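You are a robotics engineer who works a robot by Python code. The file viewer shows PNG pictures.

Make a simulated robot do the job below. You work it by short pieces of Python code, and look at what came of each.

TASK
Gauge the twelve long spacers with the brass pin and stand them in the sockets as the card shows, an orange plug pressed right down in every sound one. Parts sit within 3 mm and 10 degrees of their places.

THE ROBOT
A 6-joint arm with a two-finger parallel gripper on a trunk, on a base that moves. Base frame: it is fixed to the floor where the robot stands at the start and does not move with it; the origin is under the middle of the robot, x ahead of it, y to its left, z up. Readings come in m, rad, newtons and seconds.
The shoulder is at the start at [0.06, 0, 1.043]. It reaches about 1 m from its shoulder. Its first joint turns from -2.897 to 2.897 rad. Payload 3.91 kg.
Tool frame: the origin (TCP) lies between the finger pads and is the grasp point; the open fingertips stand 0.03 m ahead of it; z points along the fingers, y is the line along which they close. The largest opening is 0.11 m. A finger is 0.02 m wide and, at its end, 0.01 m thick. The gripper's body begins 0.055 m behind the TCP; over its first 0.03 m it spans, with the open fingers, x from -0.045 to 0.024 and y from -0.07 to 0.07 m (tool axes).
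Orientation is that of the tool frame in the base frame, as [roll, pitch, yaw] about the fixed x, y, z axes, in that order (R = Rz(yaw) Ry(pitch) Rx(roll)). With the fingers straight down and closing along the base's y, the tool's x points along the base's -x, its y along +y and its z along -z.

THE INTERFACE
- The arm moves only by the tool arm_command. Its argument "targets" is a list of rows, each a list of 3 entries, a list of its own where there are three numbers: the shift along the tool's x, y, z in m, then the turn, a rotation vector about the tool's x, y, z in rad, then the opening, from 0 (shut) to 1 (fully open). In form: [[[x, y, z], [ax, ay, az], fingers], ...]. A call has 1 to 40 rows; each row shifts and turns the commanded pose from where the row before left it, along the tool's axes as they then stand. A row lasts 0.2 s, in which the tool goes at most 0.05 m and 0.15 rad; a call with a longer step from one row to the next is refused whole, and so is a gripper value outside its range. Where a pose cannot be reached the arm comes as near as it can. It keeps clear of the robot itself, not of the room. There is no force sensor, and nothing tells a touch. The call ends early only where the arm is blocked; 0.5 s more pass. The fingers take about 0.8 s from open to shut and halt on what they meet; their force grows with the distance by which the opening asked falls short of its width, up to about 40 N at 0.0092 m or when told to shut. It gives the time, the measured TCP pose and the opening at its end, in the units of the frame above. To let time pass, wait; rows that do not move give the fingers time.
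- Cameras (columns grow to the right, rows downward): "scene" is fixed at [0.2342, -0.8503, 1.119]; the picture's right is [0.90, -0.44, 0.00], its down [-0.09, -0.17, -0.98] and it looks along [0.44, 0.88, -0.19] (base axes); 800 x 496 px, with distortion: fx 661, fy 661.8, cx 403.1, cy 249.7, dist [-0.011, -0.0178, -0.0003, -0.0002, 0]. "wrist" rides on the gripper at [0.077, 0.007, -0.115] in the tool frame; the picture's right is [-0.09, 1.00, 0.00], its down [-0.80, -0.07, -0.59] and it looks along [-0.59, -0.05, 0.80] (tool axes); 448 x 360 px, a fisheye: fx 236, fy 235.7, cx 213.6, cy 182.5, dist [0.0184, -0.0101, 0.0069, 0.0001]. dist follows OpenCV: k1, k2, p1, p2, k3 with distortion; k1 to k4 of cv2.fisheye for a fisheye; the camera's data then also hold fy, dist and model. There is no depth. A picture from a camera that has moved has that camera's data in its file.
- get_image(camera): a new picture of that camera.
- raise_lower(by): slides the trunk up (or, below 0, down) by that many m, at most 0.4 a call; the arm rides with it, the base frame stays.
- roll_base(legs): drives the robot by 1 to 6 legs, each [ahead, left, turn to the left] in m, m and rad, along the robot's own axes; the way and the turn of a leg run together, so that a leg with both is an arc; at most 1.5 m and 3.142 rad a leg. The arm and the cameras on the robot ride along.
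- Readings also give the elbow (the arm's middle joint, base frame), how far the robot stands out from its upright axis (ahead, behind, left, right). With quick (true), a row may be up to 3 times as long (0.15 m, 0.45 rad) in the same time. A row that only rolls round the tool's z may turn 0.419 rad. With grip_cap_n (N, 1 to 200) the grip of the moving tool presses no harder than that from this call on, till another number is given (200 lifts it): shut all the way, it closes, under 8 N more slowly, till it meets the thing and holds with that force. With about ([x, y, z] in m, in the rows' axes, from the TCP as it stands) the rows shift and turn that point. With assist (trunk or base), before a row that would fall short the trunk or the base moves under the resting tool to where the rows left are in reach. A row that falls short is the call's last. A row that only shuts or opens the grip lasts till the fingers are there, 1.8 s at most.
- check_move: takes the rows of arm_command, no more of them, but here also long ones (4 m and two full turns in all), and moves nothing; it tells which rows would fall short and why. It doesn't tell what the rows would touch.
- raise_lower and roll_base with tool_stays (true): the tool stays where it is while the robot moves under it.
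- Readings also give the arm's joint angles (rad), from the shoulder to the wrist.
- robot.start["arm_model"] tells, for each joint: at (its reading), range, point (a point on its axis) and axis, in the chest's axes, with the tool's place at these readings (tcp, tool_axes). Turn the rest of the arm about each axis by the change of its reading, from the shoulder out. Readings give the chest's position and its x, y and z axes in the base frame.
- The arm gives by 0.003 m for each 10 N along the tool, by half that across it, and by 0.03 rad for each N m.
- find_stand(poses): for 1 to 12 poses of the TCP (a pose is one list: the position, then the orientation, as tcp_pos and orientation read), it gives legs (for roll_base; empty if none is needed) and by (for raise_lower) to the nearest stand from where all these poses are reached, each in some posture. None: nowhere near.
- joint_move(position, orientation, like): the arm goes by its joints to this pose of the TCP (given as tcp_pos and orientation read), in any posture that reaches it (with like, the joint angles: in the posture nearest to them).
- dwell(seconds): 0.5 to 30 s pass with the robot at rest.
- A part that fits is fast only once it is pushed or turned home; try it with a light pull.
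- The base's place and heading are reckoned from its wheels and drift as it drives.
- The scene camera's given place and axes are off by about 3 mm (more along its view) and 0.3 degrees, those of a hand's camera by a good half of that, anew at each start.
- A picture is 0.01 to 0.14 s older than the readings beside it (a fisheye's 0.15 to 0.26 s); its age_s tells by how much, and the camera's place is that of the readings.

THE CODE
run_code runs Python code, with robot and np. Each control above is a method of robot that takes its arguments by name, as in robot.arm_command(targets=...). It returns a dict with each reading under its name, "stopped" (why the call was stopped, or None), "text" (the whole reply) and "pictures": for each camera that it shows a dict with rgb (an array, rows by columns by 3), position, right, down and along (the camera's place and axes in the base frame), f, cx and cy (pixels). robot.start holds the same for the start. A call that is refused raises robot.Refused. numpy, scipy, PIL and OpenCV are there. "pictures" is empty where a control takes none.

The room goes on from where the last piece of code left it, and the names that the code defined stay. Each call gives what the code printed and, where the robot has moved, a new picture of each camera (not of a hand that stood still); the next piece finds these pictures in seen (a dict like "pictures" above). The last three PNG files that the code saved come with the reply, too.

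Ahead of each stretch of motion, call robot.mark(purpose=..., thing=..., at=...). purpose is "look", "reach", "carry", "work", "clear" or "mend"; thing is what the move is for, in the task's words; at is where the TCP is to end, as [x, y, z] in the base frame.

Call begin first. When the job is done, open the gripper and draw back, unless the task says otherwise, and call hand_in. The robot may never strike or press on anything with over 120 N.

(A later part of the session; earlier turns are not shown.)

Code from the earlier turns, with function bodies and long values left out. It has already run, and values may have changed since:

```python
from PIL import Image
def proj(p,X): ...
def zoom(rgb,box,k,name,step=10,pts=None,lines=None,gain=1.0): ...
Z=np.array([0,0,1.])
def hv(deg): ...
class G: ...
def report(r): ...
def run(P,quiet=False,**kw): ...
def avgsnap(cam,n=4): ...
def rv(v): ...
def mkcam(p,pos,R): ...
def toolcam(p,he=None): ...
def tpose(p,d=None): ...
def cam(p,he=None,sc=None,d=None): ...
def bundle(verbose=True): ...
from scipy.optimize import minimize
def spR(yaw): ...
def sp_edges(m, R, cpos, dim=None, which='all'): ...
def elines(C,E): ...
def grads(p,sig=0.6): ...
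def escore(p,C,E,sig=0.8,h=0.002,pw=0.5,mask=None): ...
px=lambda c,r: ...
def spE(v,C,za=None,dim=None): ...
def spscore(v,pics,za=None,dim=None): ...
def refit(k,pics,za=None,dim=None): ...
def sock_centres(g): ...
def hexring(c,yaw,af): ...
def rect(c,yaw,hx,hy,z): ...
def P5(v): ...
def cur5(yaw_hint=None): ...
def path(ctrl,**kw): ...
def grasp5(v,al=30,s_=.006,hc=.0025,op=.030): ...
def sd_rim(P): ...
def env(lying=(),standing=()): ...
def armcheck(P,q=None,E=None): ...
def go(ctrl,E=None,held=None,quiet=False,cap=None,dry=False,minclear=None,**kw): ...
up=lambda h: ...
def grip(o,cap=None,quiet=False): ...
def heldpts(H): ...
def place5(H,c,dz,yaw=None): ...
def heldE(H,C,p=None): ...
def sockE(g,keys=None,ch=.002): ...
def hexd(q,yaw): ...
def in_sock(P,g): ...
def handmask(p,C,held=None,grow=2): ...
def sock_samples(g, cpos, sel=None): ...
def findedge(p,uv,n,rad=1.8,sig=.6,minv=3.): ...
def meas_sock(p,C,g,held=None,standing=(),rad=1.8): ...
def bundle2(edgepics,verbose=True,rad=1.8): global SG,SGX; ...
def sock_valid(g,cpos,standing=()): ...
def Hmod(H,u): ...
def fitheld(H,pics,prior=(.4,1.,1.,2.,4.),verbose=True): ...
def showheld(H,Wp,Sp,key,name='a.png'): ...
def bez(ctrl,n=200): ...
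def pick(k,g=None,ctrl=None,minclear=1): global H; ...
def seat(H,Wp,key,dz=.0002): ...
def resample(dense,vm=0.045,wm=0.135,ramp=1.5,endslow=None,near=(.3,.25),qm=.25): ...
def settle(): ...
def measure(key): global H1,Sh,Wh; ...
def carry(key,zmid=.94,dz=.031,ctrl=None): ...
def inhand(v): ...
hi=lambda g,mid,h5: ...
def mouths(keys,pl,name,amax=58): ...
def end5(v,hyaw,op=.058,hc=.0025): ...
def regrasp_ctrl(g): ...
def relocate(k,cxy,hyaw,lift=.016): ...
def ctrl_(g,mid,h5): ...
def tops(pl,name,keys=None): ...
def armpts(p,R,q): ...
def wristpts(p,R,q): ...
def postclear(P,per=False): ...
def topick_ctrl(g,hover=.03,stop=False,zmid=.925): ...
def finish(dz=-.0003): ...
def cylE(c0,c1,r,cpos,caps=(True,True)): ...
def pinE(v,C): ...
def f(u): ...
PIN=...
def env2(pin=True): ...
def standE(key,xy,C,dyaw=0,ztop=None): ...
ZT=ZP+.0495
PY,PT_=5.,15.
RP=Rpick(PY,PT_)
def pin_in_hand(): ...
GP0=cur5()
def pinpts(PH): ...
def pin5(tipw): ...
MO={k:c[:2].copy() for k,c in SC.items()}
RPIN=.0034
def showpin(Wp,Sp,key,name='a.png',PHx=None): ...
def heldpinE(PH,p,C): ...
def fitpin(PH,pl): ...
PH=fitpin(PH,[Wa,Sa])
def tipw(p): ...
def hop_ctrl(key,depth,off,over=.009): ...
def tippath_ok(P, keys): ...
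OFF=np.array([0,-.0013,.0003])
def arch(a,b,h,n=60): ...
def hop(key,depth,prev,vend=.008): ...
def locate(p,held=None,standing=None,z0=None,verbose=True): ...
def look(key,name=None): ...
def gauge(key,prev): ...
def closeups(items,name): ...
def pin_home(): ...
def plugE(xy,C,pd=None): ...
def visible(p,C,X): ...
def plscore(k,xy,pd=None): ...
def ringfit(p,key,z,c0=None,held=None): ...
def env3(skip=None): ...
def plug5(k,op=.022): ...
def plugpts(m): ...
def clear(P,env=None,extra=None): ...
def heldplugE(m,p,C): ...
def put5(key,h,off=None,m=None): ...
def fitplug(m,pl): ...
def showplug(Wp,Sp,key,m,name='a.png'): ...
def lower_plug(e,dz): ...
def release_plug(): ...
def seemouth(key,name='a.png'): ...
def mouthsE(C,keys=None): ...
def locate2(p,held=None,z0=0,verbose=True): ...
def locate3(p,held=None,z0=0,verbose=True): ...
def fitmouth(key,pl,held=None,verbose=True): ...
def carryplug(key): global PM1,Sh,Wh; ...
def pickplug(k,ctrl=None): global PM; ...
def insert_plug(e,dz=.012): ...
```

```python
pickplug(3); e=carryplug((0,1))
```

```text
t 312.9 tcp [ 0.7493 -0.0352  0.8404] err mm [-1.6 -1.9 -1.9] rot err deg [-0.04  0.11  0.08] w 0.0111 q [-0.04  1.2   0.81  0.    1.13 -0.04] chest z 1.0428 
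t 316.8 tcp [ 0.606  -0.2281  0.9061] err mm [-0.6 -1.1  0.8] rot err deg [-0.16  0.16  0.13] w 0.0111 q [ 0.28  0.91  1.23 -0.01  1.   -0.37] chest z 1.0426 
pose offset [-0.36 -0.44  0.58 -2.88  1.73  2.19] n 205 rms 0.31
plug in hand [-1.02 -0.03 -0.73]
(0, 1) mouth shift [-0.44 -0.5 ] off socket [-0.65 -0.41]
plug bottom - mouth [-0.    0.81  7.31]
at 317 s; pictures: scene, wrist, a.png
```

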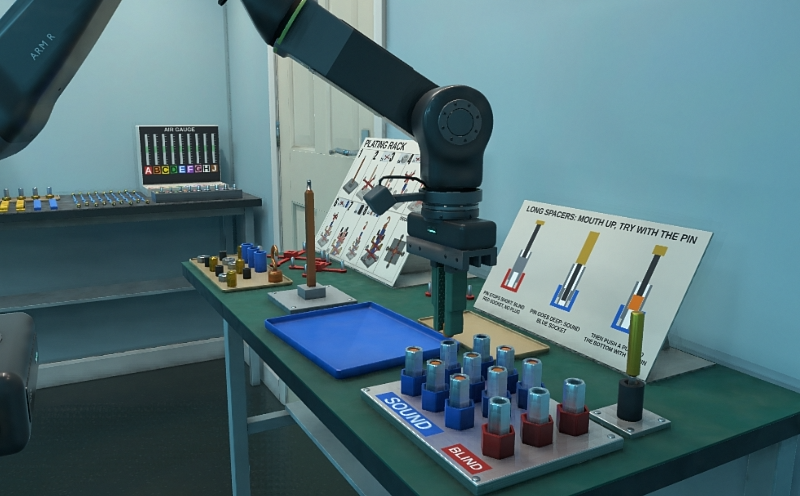

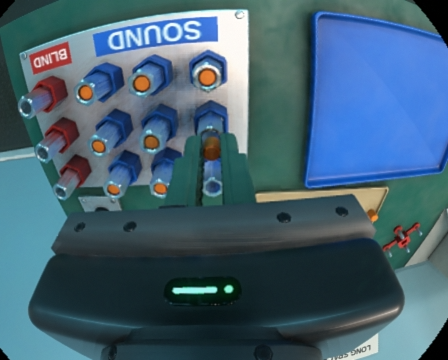

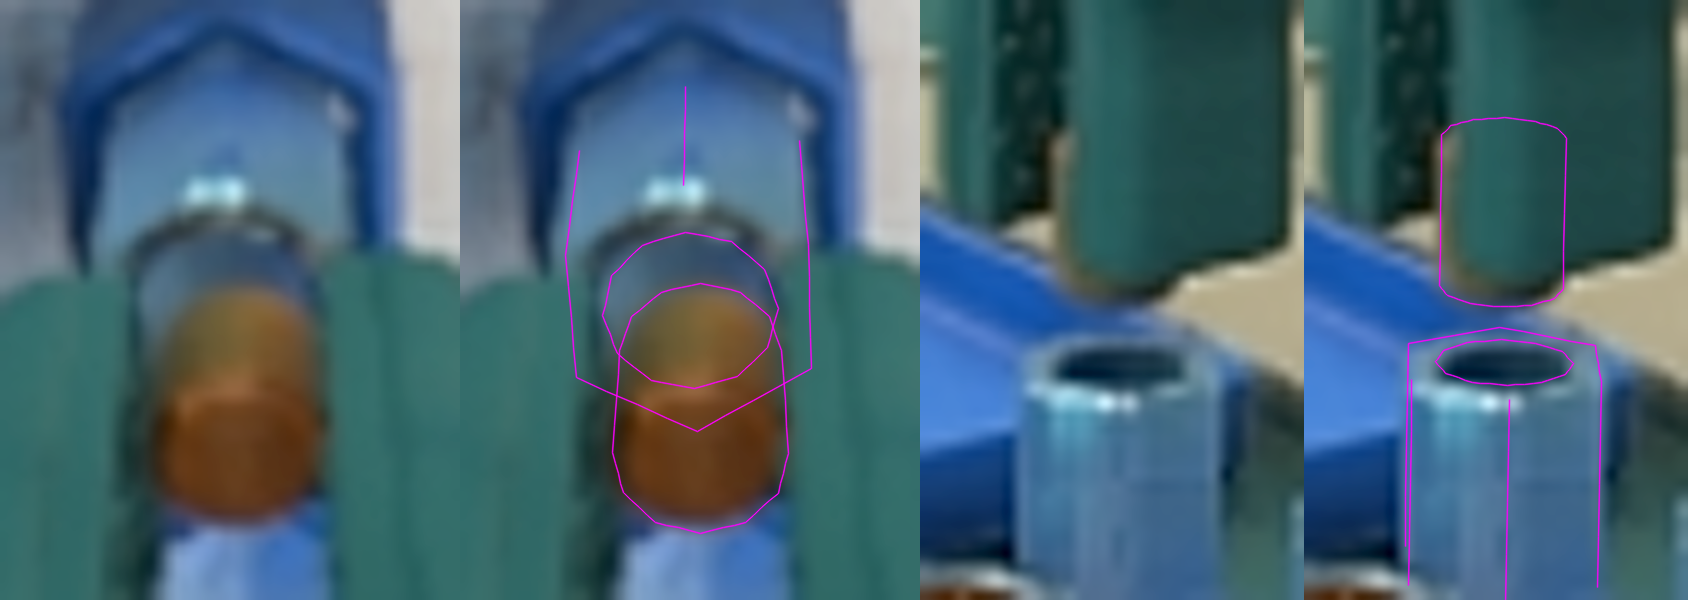

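```python
insert_plug(np.array([.0002,.0008]),.0128); seemouth(G.key,'b.png');
```

```text
t 317.9 tcp [ 0.6061 -0.2307  0.8919] err mm [-0.3 -2.9 -0.6] rot err deg [-0.17  0.22  0.13] w 0.0111 q [ 0.29  0.93  1.23 -0.01  0.98 -0.37] chest z 1.0426
at 319 s; pictures: scene, wrist, c.png, b.png
```

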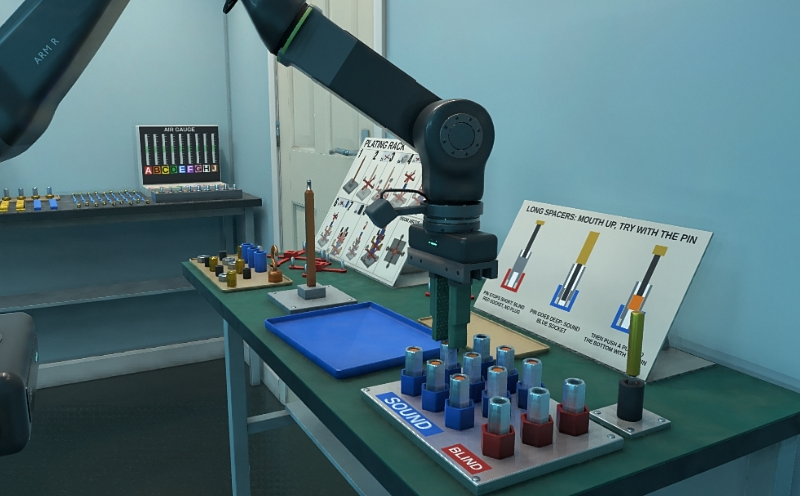

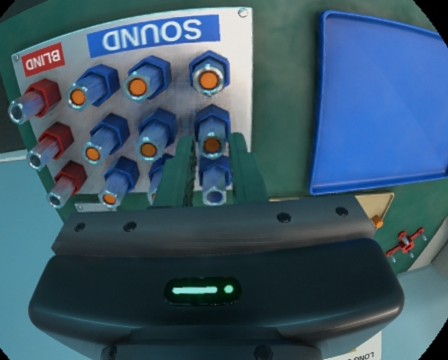

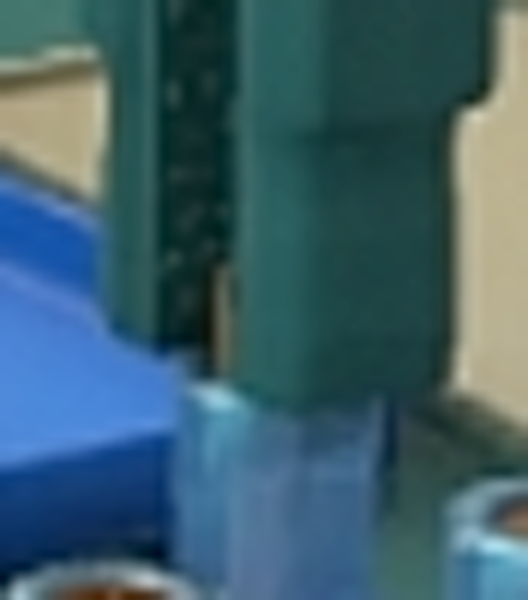

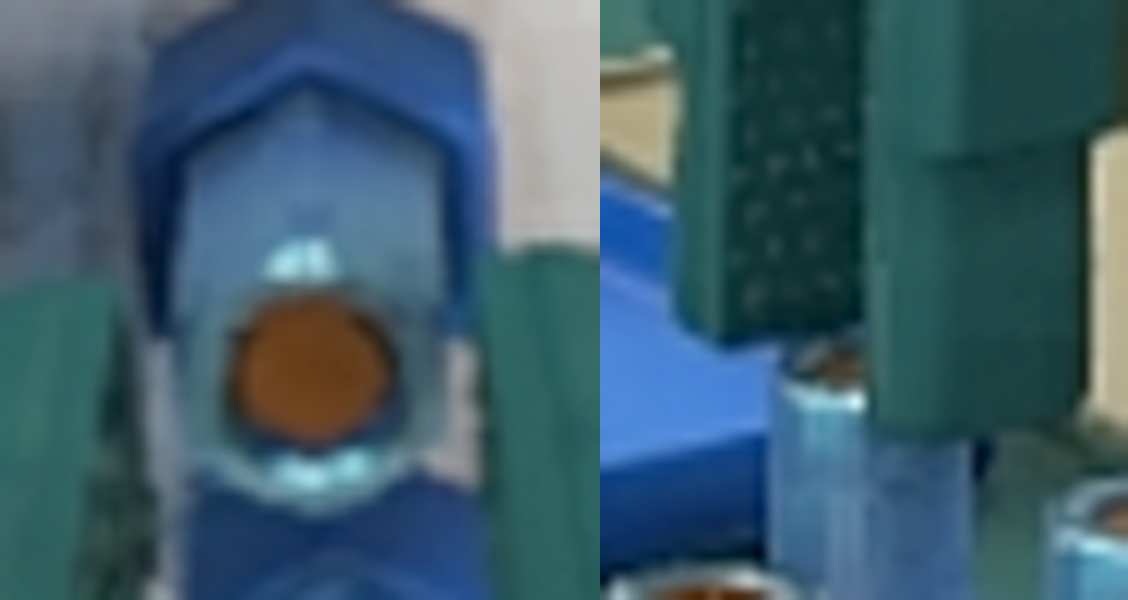

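```python
pickplug(1); e=carryplug((0,2))
```

```text
t 323.7 tcp [0.7412 0.0075 0.8406] err mm [-1.1 -1.9 -1.7] rot err deg [-0.15  0.04  0.13] w 0.0111 q [-0.11  1.18  0.87 -0.    1.1   0.02] chest z 1.0422 
t 327.5 tcp [ 0.6529 -0.2268  0.9042] err mm [ 0.1 -1.6 -1.1] rot err deg [-0.15 -0.01  0.13] w 0.0111 q [ 0.26  0.99  1.06 -0.    1.09 -0.35] chest z 1.0423 
pose offset [ 0.57 -0.97 -0.12 -1.6   1.27  2.65] n 232 rms 0.31
plug in hand [-0.95 -0.01 -0.49]
(0, 2) mouth shift [-1.13 -0.48] off socket [-1.15 -0.63]
plug bottom - mouth [0.86 0.34 6.38]
at 328 s; pictures: scene, wrist, a.png
```

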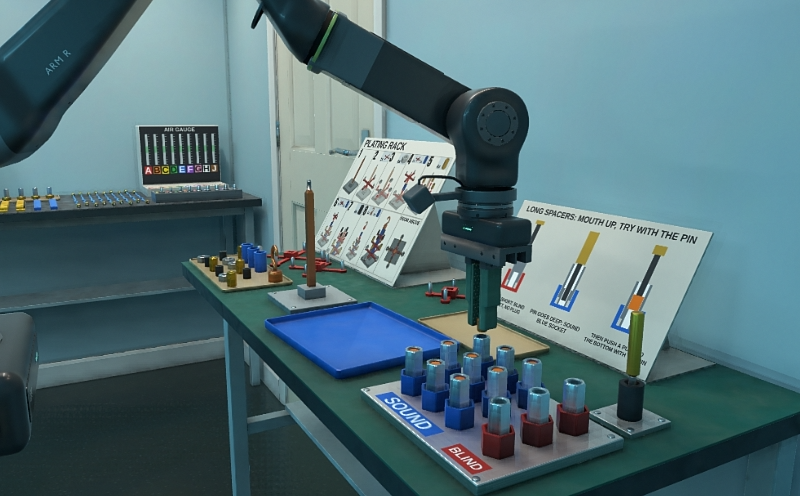

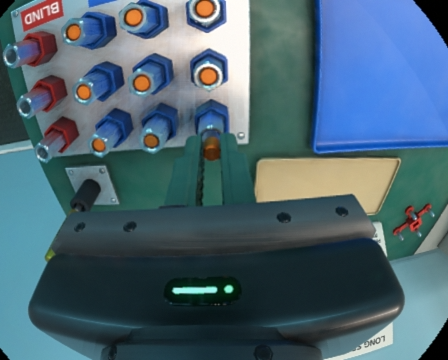

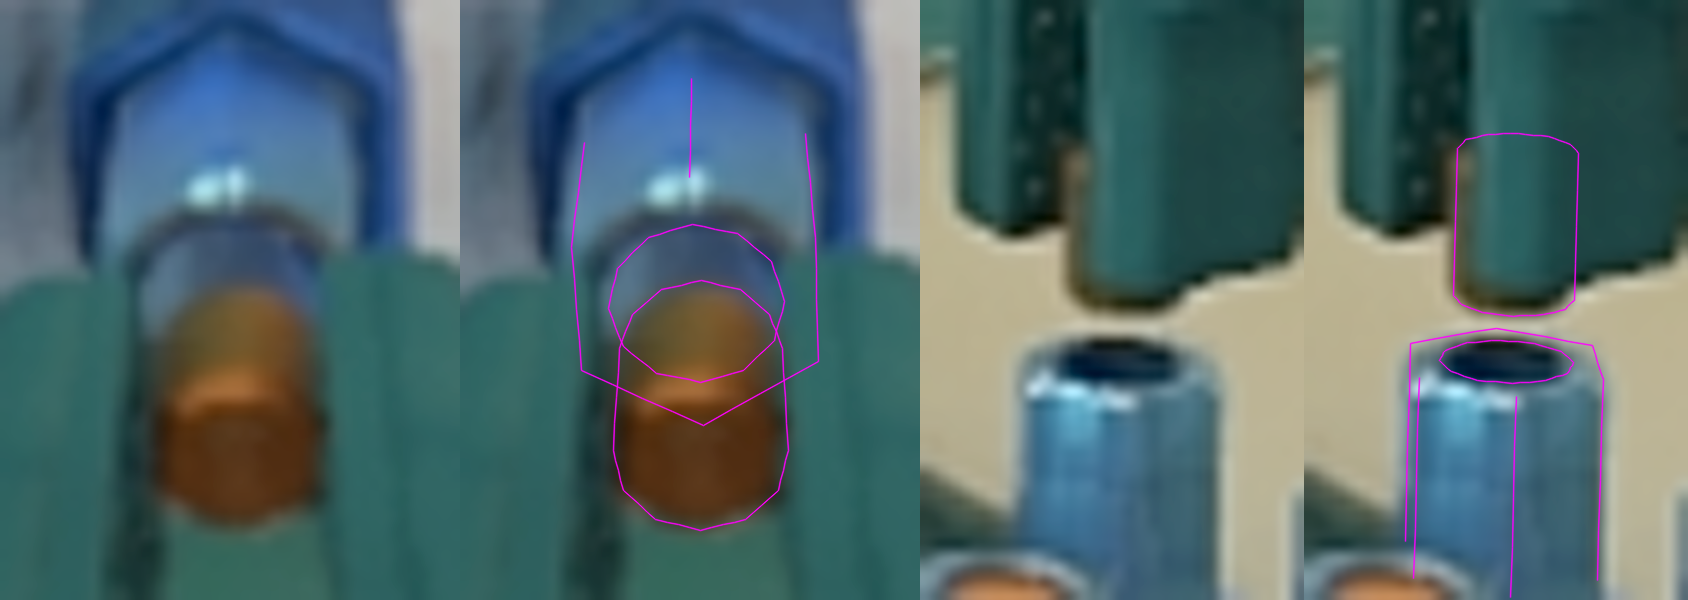

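```python
insert_plug(np.array([.0009,.0005]),.012); seemouth(G.key,'b.png');
print(GP0,PIN,PH,OFF,PY,PT_)
```

```text
t 328.8 tcp [ 0.6524 -0.2285  0.8926] err mm [ 0.5 -2.8 -0.7] rot err deg [-0.15 -0.01  0.13] w 0.0111 q [ 0.26  1.01  1.06 -0.    1.07 -0.35] chest z 1.0423 
[ 0.7439 -0.3777  0.8783  5.     15.      0.    ] [ 0.7418 -0.3779  0.9204  0.0065  0.8547 -0.0013 -0.0044] (array([0.0209, 0.0007, 0.0908]), array([-0.2604, -0.0054, -0.9655])) [-0.0002 -0.0012  0.0003] 5.0 15.0
at 330 s; pictures: scene, wrist, c.png, b.png
```

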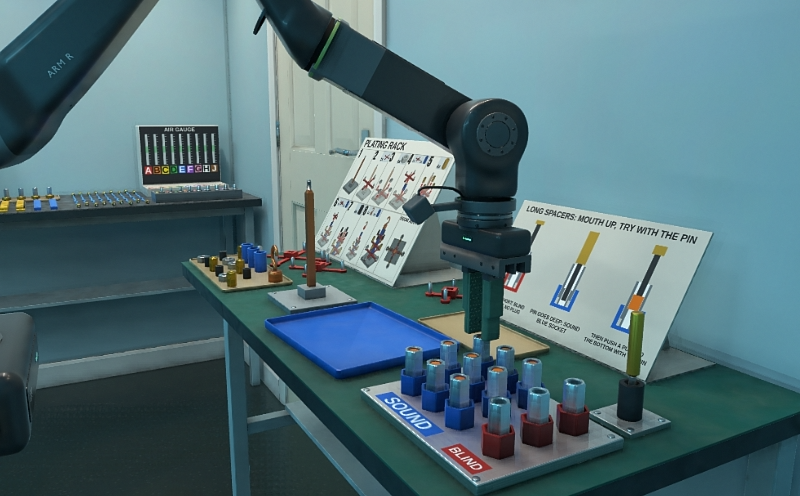

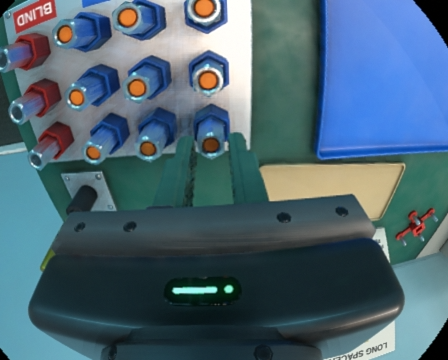

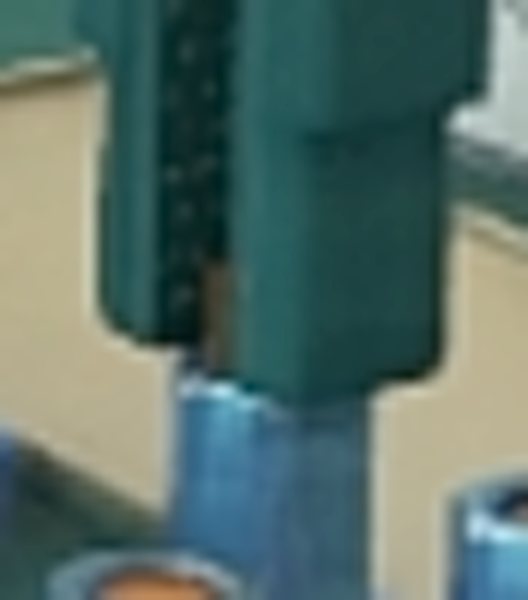

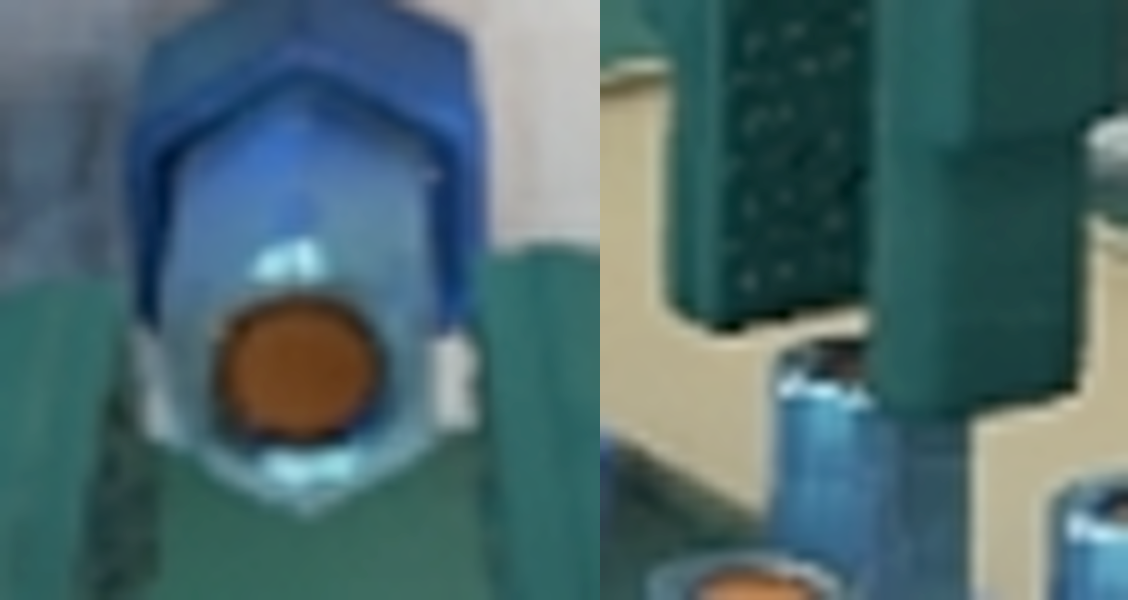

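```python
PH_old=PH
gp=np.array([*(np.array([PIN[0],PIN[1],.886])+RP[:,2]*.008),5,15,.030]); bk=np.r_[-hv(5),0,0,0]
c=cur5(); a=c+up(.035); 
ctrl=[a,gp+up(.055)+bk*.075+np.r_[0,.04,0,0,-3,0],gp+up(.035)+bk*.055,gp+up(.016)+bk*.022,gp]
P=go(ctrl,env2(),dry=True); print(len(P)); print(np.round([p for p,R,o in P],3))
S=avgsnap('scene',3); C=cam(S); u,v=proj(C,[PIN[0],PIN[1],.87])[0]
E=cylE(np.array([PIN[0],PIN[1],.8533]),np.array([PIN[0],PIN[1],.9204]),.0066,C['position'])
Image.fromarray(np.hstack([zoom(S['rgb'],(u-30,v-60,u+30,v+70),7,None,lines=l,step=0) for l in (None,elines(C,E))])).save('a.png')
```

```text
clear {'standing/fing': (5.7, 0), 'pin/fing': (8.0, 23)} {'n': 10, 'maxstep': [0.06, 0.08, 0.12, 0.05, 0.02, 0.08], 'lim': 0.5, 'j6min': 1.07, 'arm': {}}
10
[[ 0.652 -0.226  0.898]
 [ 0.653 -0.236  0.916]
 [ 0.657 -0.268  0.933]
 [ 0.662 -0.307  0.942]
 [ 0.67  -0.346  0.944]
 [ 0.69  -0.376  0.93 ]
 [ 0.714 -0.38   0.915]
 [ 0.728 -0.379  0.906]
 [ 0.736 -0.378  0.9  ]
 [ 0.739 -0.378  0.898]]
at 330 s; pictures: a.png
```

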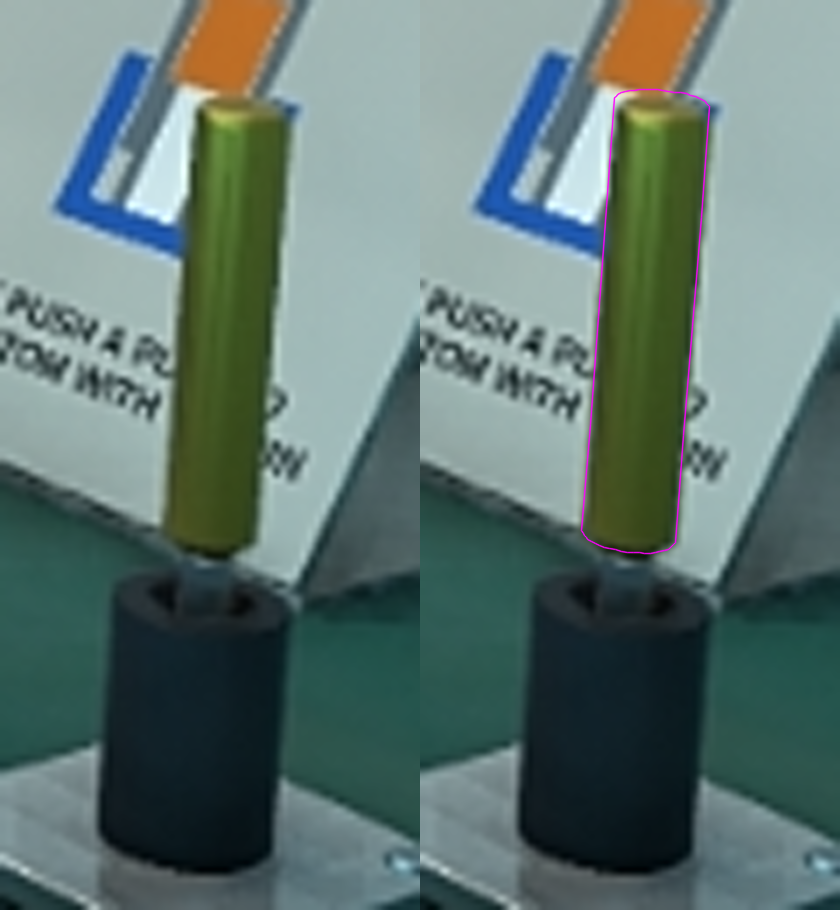

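```python
gp=gp+np.r_[0,.0008,0,0,0,0]; ctrl[-1]=gp
robot.mark(purpose='reach',thing='brass pin',at=P5(gp)[0].tolist())
go(ctrl,env2(),minclear=3,quiet=True); grip(0,40)
PH=pin_in_hand(); PH=(PH[0]+RP.T@np.array([0,0,-.001]),PH[1]); GP0=cur5(); GP0[5]=0; print(PH,PH_old)
W=avgsnap('wrist',3);S=avgsnap('scene',3); W['d']=np.array([0,-.001,0,-.003,0,0]); S['d']=W['d']; C=cam(S); u,v=proj(C,[PIN[0],PIN[1],.87])[0]
Image.fromarray(np.hstack([zoom(S['rgb'],(u-40,v-60,u+40,v+70),5,None,lines=l,step=0) for l in (None,elines(C,heldpinE(PH,S,C)))]+[zoom(W['rgb'],(170,70,250,200),5,None,lines=l,step=0,gain=1.2) for l in (None,elines(cam(W),heldpinE(PH,W,cam(W))))])).save('a.png')
```

```text
t 333.2 tcp [ 0.7398 -0.3798  0.8973] err mm [ 1.1 -2.4 -0.3] rot err deg [ 0.04 -0.07  0.26] w 0.0131 q [ 0.46  1.24  0.54  0.15  1.14 -0.6 ] chest z 1.0421 
(array([0.0212, 0.0003, 0.0907]), array([-0.2588,  0.    , -0.9659])) (array([0.0209, 0.0007, 0.0908]), array([-0.2604, -0.0054, -0.9655]))
at 333 s; pictures: scene, wrist, a.png
```

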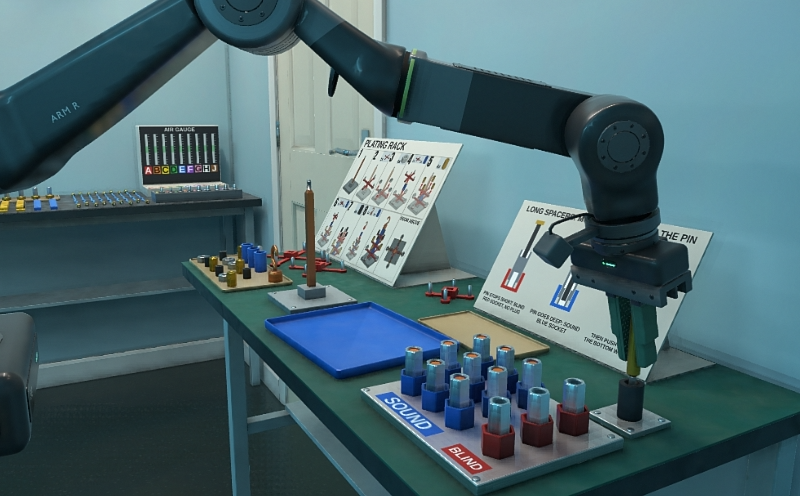

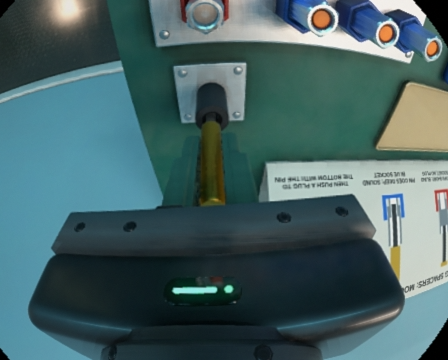

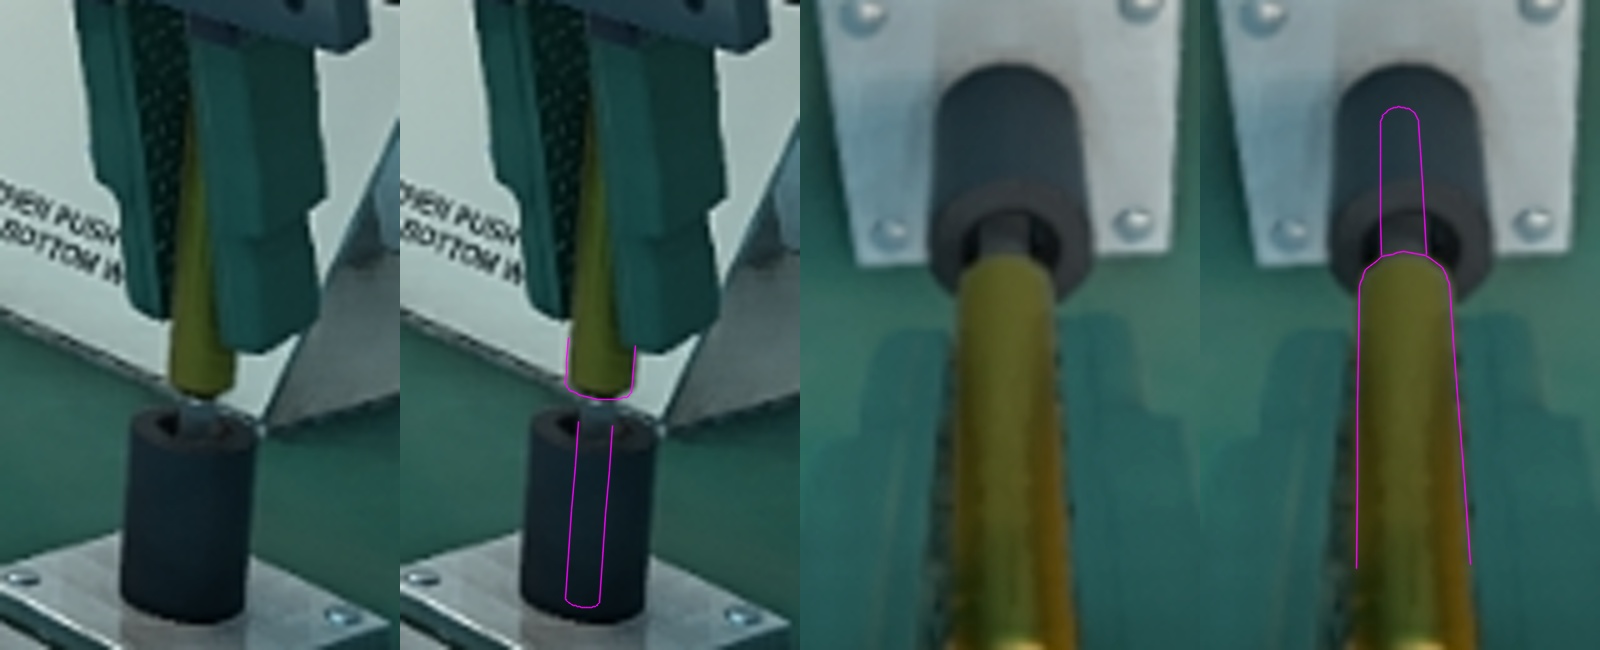

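```python
key=(2,2); c=cur5(); t=pin5(np.array([*MO[key],ZT+.004])-OFF); a=c+up(.060)
V=np.vstack([np.linspace(c,a,20)[:-1],arch(a,t,.016)]); sp=np.r_[np.linspace(.010,.022,19),np.linspace(.024,.012,60)]
d=np.r_[0,np.cumsum(np.linalg.norm(np.diff(V[:,:3],axis=0),axis=1)/sp[1:]+1e-9)]; n=int(np.ceil(d[-1]+.8)); w=np.ones(n); w[0]=.7; w[-1]=.5; ss=np.cumsum(w)/w.sum()*d[-1]
P=[P5([np.interp(x,d,V[:,j]) for j in range(6)]) for x in ss]; print(np.round(np.array([p+R@PH[0] for p,R,o in P])*1000,1).tolist())
robot.mark(purpose='carry',thing='brass pin to the first orange plug',at=P5(t)[0].tolist()); run(P); settle()
W=avgsnap('wrist',3);S=avgsnap('scene',3); locate3(W,pinpts(PH)); S['d']=W['d']; PH1=fitpin(PH,[W,S]); print(PH1)
tp,tR=tpose(W); print('tip-mouth',np.round((tp+tR@PH1[0]-[*MO[key],ZT])*1000,2)); showpin(W,S,key,'a.png',PH1);
```

```text
[[741.7, -376.8, 811.8], [741.7, -376.8, 824.1], [741.7, -376.8, 839.1], [741.7, -376.8, 857.4], [735.1, -372.1, 874.9], [719.7, -361.2, 879.2], [705.2, -350.9, 880.5], [691.6, -341.3, 880.4], [679.0, -332.3, 879.2], [667.5, -324.2, 876.5], [658.6, -317.8, 870.2], [657.6, -317.1, 864.7]]
t 335.9 tcp [ 0.656  -0.3199  0.9557] err mm [ 1.4 -2.2 -2.1] rot err deg [-0.08 -0.08  0.22] w 0.0131 q [ 0.44  0.92  1.02  0.16  0.97 -0.6 ] chest z 1.0421 
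pose offset [ 0.32 -1.56 -0.29 -4.5   0.48  2.46] n 164 rms 0.29
pin fit [ 0.06  0.23  0.05 -0.67 -0.3 ]
(array([0.0211, 0.0005, 0.0907]), array([-0.2521, -0.0024, -0.9677]))
tip-mouth [ 0.52 -0.52  3.46]
at 336 s; pictures: scene, wrist, a.png
```

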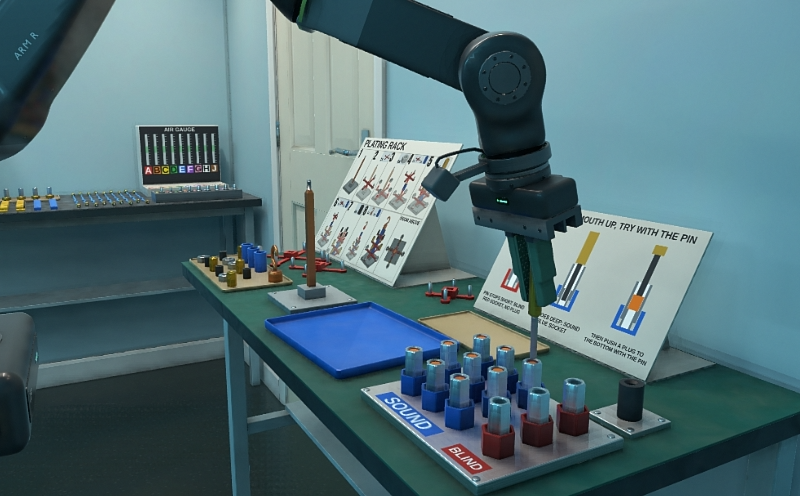

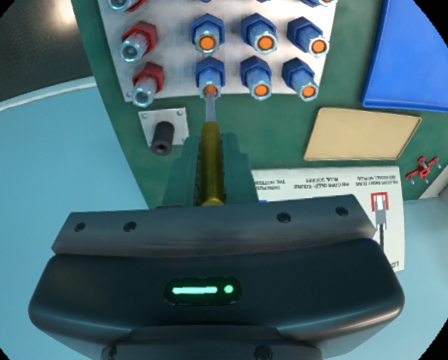

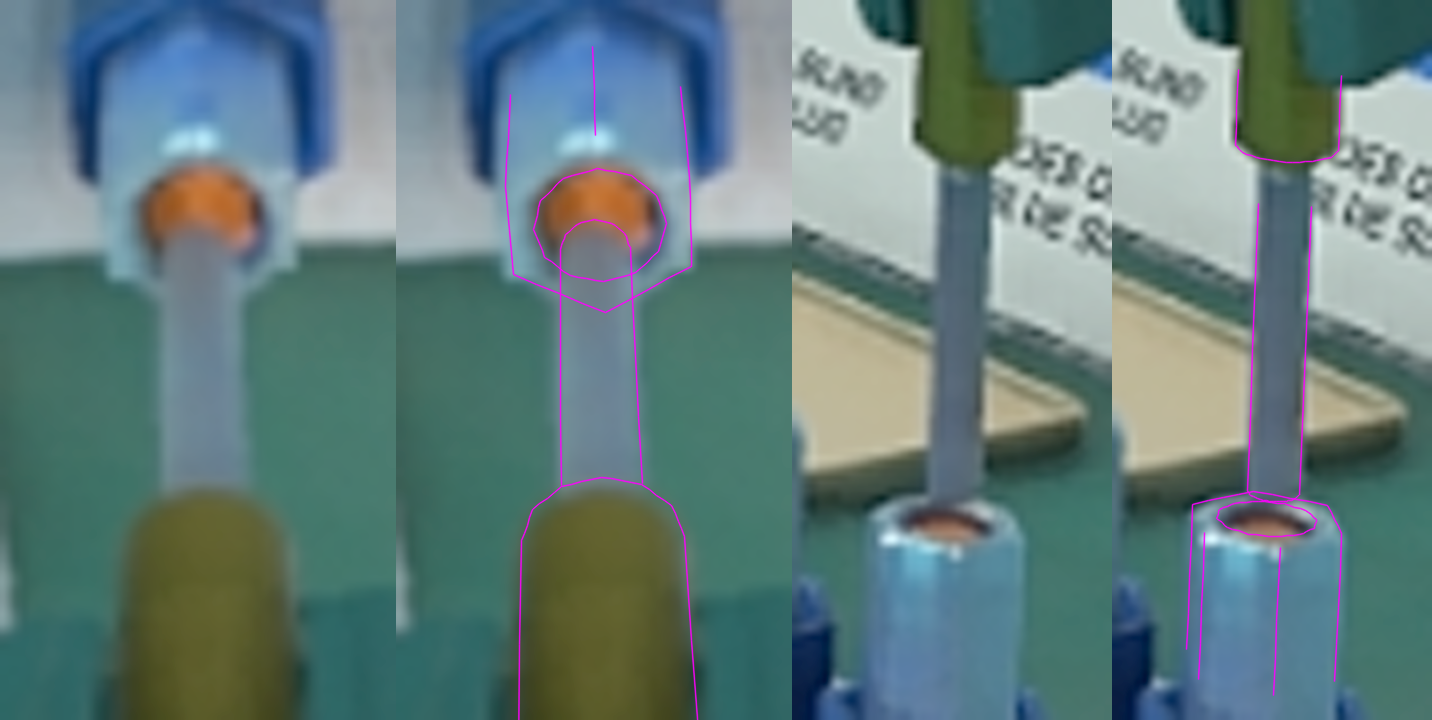

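```python
PH=PH1; PHref=PH
OFF=np.array([.0003,-.0014,0])
def press_to(key,depth,v=.005):
    c=cur5(); t=pin5(np.array([*MO[key],ZT-depth])-OFF); n=max(1,int(np.ceil(abs(t[2]-c[2])/v)))
    P=[]
    for i in range(1,n+1):
        x=c+(t-c)*i/n; x[:2]=c[:2]+(t[:2]-c[:2])*min(1,2*i/n); P.append(P5(x))
    run(P,quiet=True)
def pinshift(S,z0):
    # where the pin really is, from the scene picture: shift from the commanded pose along the picture's right and along z
    C=cam(S); r=np.array([.9,-.44,0])
    def E(u):
        S['d']=np.r_[OFF+r*u[0]*.001+Z*u[1]*.001,0,0,0]; tp,tR=tpose(S); tip=tp+tR@PH[0]; a=tR@PH[1]
        return cylE(tip+a*.030,tip+a*.044,RPIN,C['position'],(False,False))+cylE(tip+a*.0478,tip+a*.056,.0066,C['position'],(True,False))
    f=lambda u:-np.divide(*escore(S,C,E(u),h=.001))
    b=min([np.array([x,z]) for x in(-1.5,-.5,.5,1.5) for z in np.arange(z0*1000-3,z0*1000+3.1,.5)],key=f)
    o=minimize(f,b,method='Nelder-Mead',options=dict(initial_simplex=b+np.vstack([np.zeros(2),np.eye(2)*.3]),xatol=.02,fatol=1e-4)); E(o.x); return o.x
def look2(key,name=None):
    sh=G.last['tcp_pos'][2]-G.cp[2]; cz=(ZT-(G.cp+G.cR@PH[0])[2])*1000
    Wb=avgsnap('wrist',2);Sb=avgsnap('scene',3); u=pinshift(Sb,sh); locate3(Wb,pinpts(PH),z0=u[1]*.001,verbose=False)
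    e=(tipw(Wb)-[*MO[key],ZT])*1000
    print(key,'asked %.1f; short by reading %.1f, by scene %.1f (side %.1f), by wrist %.1f; tip depth %.1f / %.1f / %.1f; xy'%(cz,sh*1000,u[1],u[0],Wb['d'][2]*1000,cz-sh*1000,cz-u[1],-e[2]),np.round(e[:2],1),'w',G.last['width'])
    return showpin(Wb,Sb,key,name)
look2(key)
robot.mark(purpose='work',thing='press the orange plug down with the brass pin',at=P5(pin5(np.array([*MO[key],ZT-.016])-OFF))[0].tolist())
press_to(key,.016); settle(); report(G.last); look2(key,'a.png');
```

```text
(2, 2) asked -3.8; short by reading -1.6, by scene -0.6 (side 0.2), by wrist -0.5; tip depth -2.2 / -3.1 / -3.3; xy [ 0.6 -0.5] w 0.0131
t 337.9 tcp [ 0.6538 -0.3213  0.9424] err mm [-0.2 -3.6  4.4] rot err deg [-0.29 -0.27  0.05] w 0.0131 q [ 0.44  0.94  1.03  0.16  0.94 -0.61] chest z 1.043 
(2, 2) asked 16.0; short by reading 4.4, by scene 5.6 (side 1.0), by wrist 5.6; tip depth 11.6 / 10.4 / 10.4; xy [ 0.9 -1.2] w 0.0131
at 338 s; pictures: scene, wrist, a.png
```

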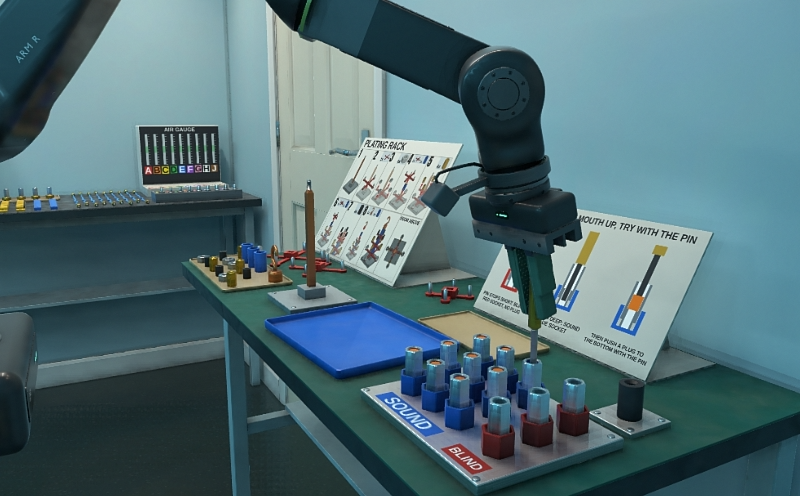

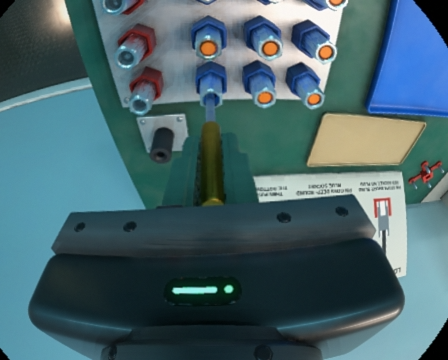

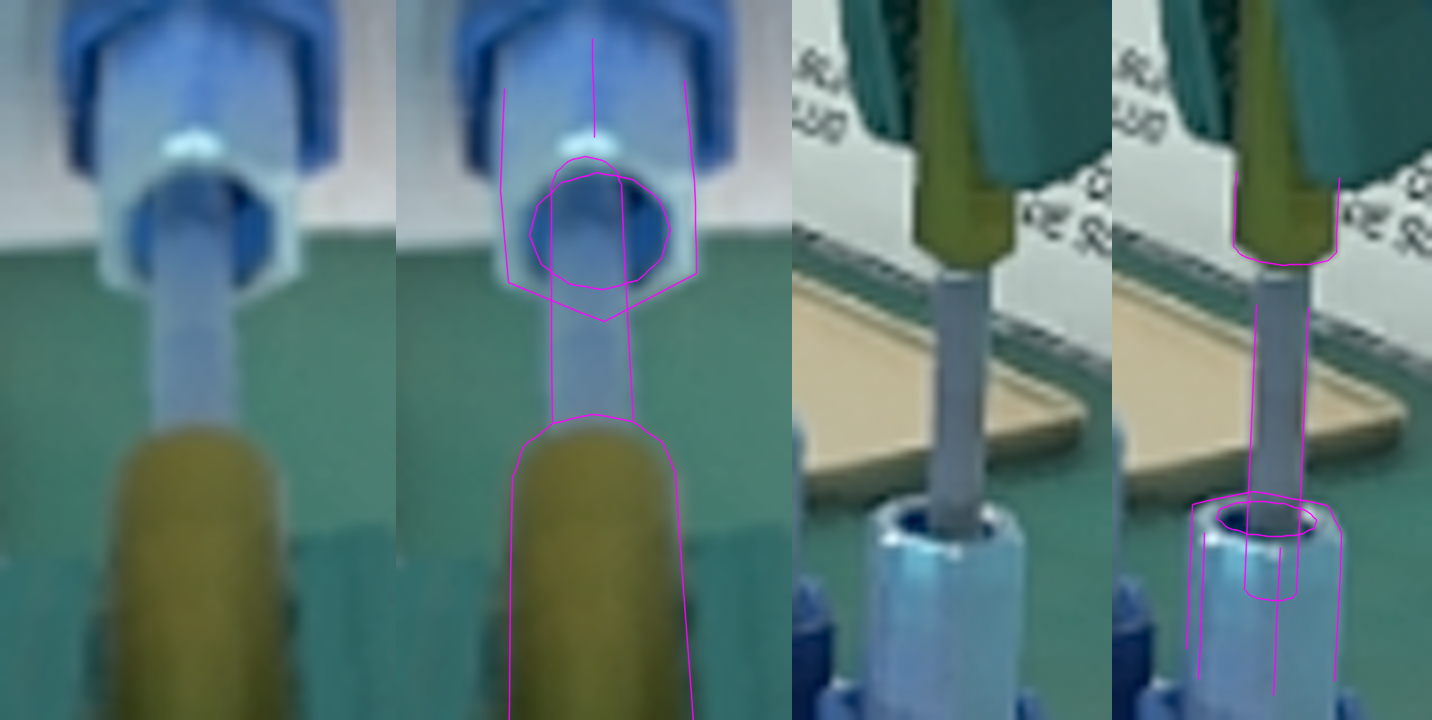

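```python
robot.mark(purpose='work',thing='press the orange plug down with the brass pin',at=P5(pin5(np.array([*MO[key],ZT-.024])-OFF))[0].tolist())
press_to(key,.024,.004); settle(); report(G.last); look2(key,'a.png');
```

```text
t 339.2 tcp [ 0.6538 -0.3203  0.9388] err mm [-0.2 -2.6  8.8] rot err deg [-0.54 -0.52  0.15] w 0.0131 q [ 0.44  0.94  1.03  0.16  0.93 -0.61] chest z 1.0431 
(2, 2) asked 24.0; short by reading 8.8, by scene 9.6 (side 0.6), by wrist 9.2; tip depth 15.2 / 14.4 / 14.8; xy [ 0.9 -1.1] w 0.0131
at 339 s; pictures: scene, wrist, a.png
```

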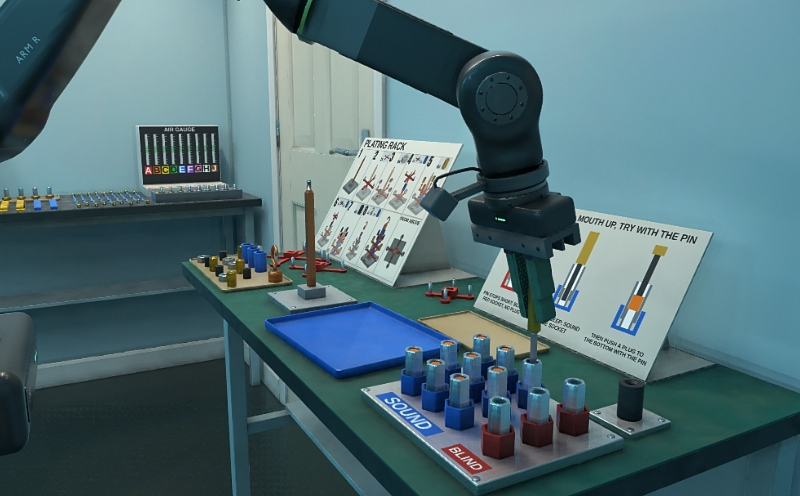

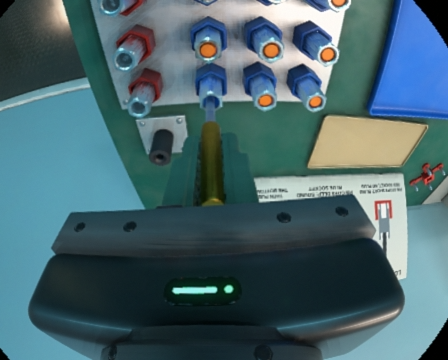

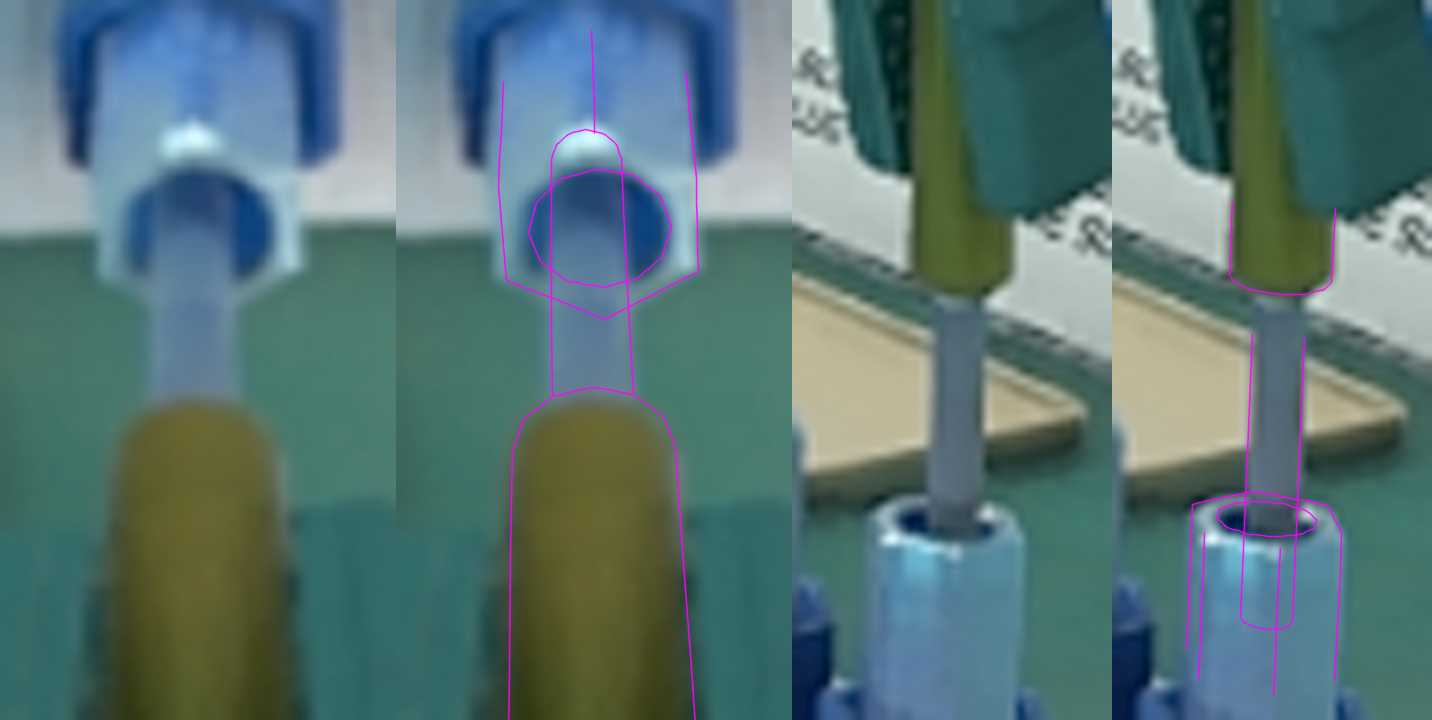

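```python
press_to(key,.028,.004); settle(); report(G.last); look2(key,'a.png');
```

```text
t 340.3 tcp [ 0.6536 -0.3203  0.9386] err mm [-0.4 -2.6 12.6] rot err deg [-0.64 -0.7   0.17] w 0.0131 q [ 0.44  0.94  1.04  0.16  0.92 -0.61] chest z 1.0429 
(2, 2) asked 28.0; short by reading 12.6, by scene 13.5 (side 0.5), by wrist 13.1; tip depth 15.4 / 14.5 / 14.9; xy [ 1.1 -1.2] w 0.0131
at 340 s; pictures: scene, wrist, a.png
```

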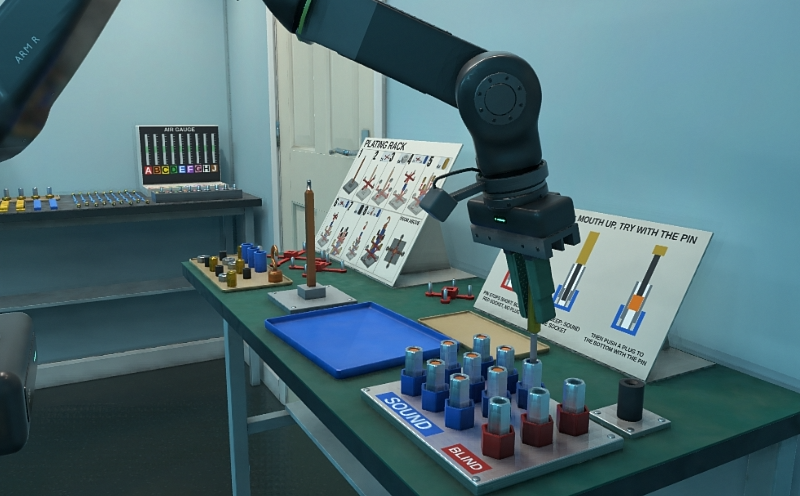

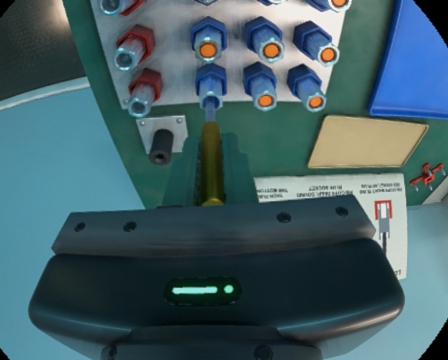

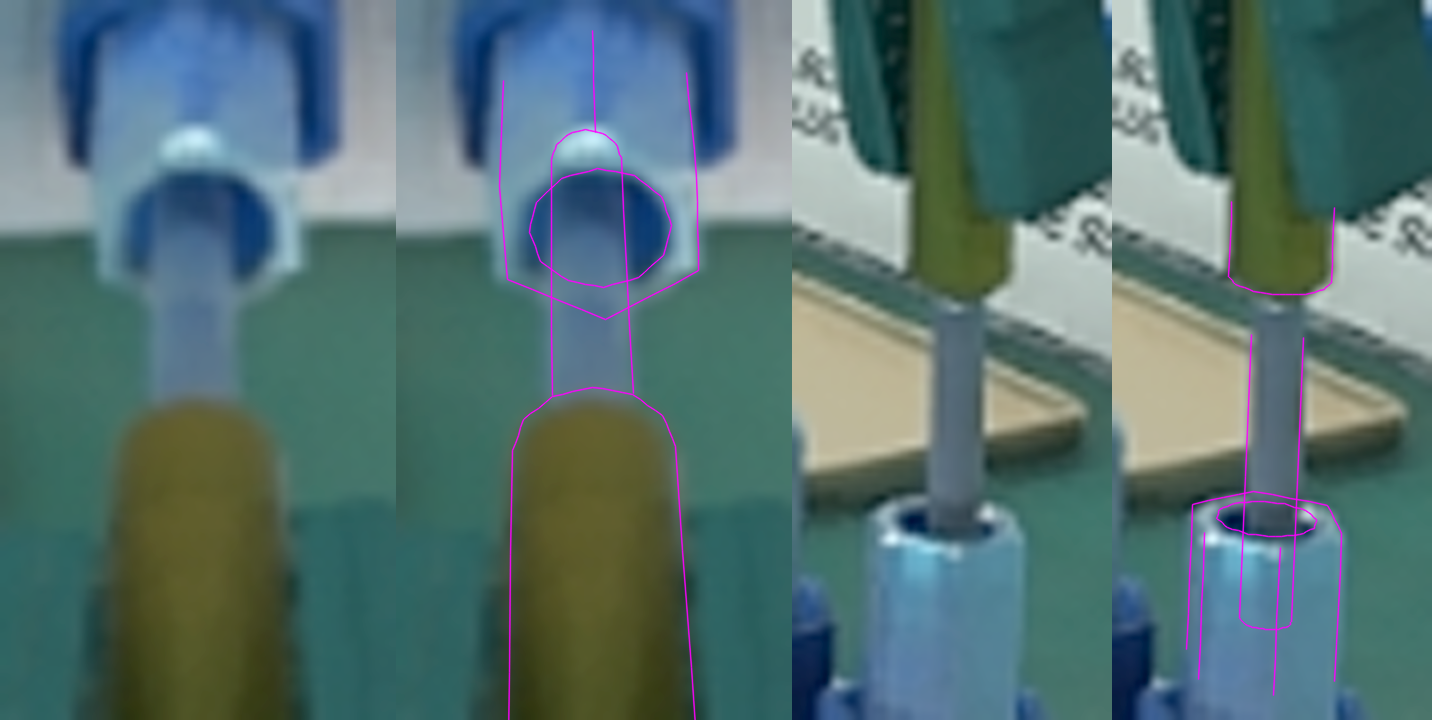

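```python
PRESSED={(2,2):14.5}
OFF=np.array([.0005,-.0016,0])
def press(key,prev,name='a.png'):
    robot.mark(purpose='work',thing='press the orange plug down with the brass pin',at=P5(pin5(np.array([*MO[key],ZT-.026])-OFF))[0].tolist())
    hop(key,.026,prev,vend=.007); settle(); return look2(key,name)
press((1,2),(2,2));
```

```text
(1, 2) asked 26.0; short by reading 11.0, by scene 11.2 (side -0.8), by wrist 11.4; tip depth 15.0 / 14.8 / 14.6; xy [-0.1  0.5] w 0.0131
at 343 s; pictures: scene, wrist, a.png
```

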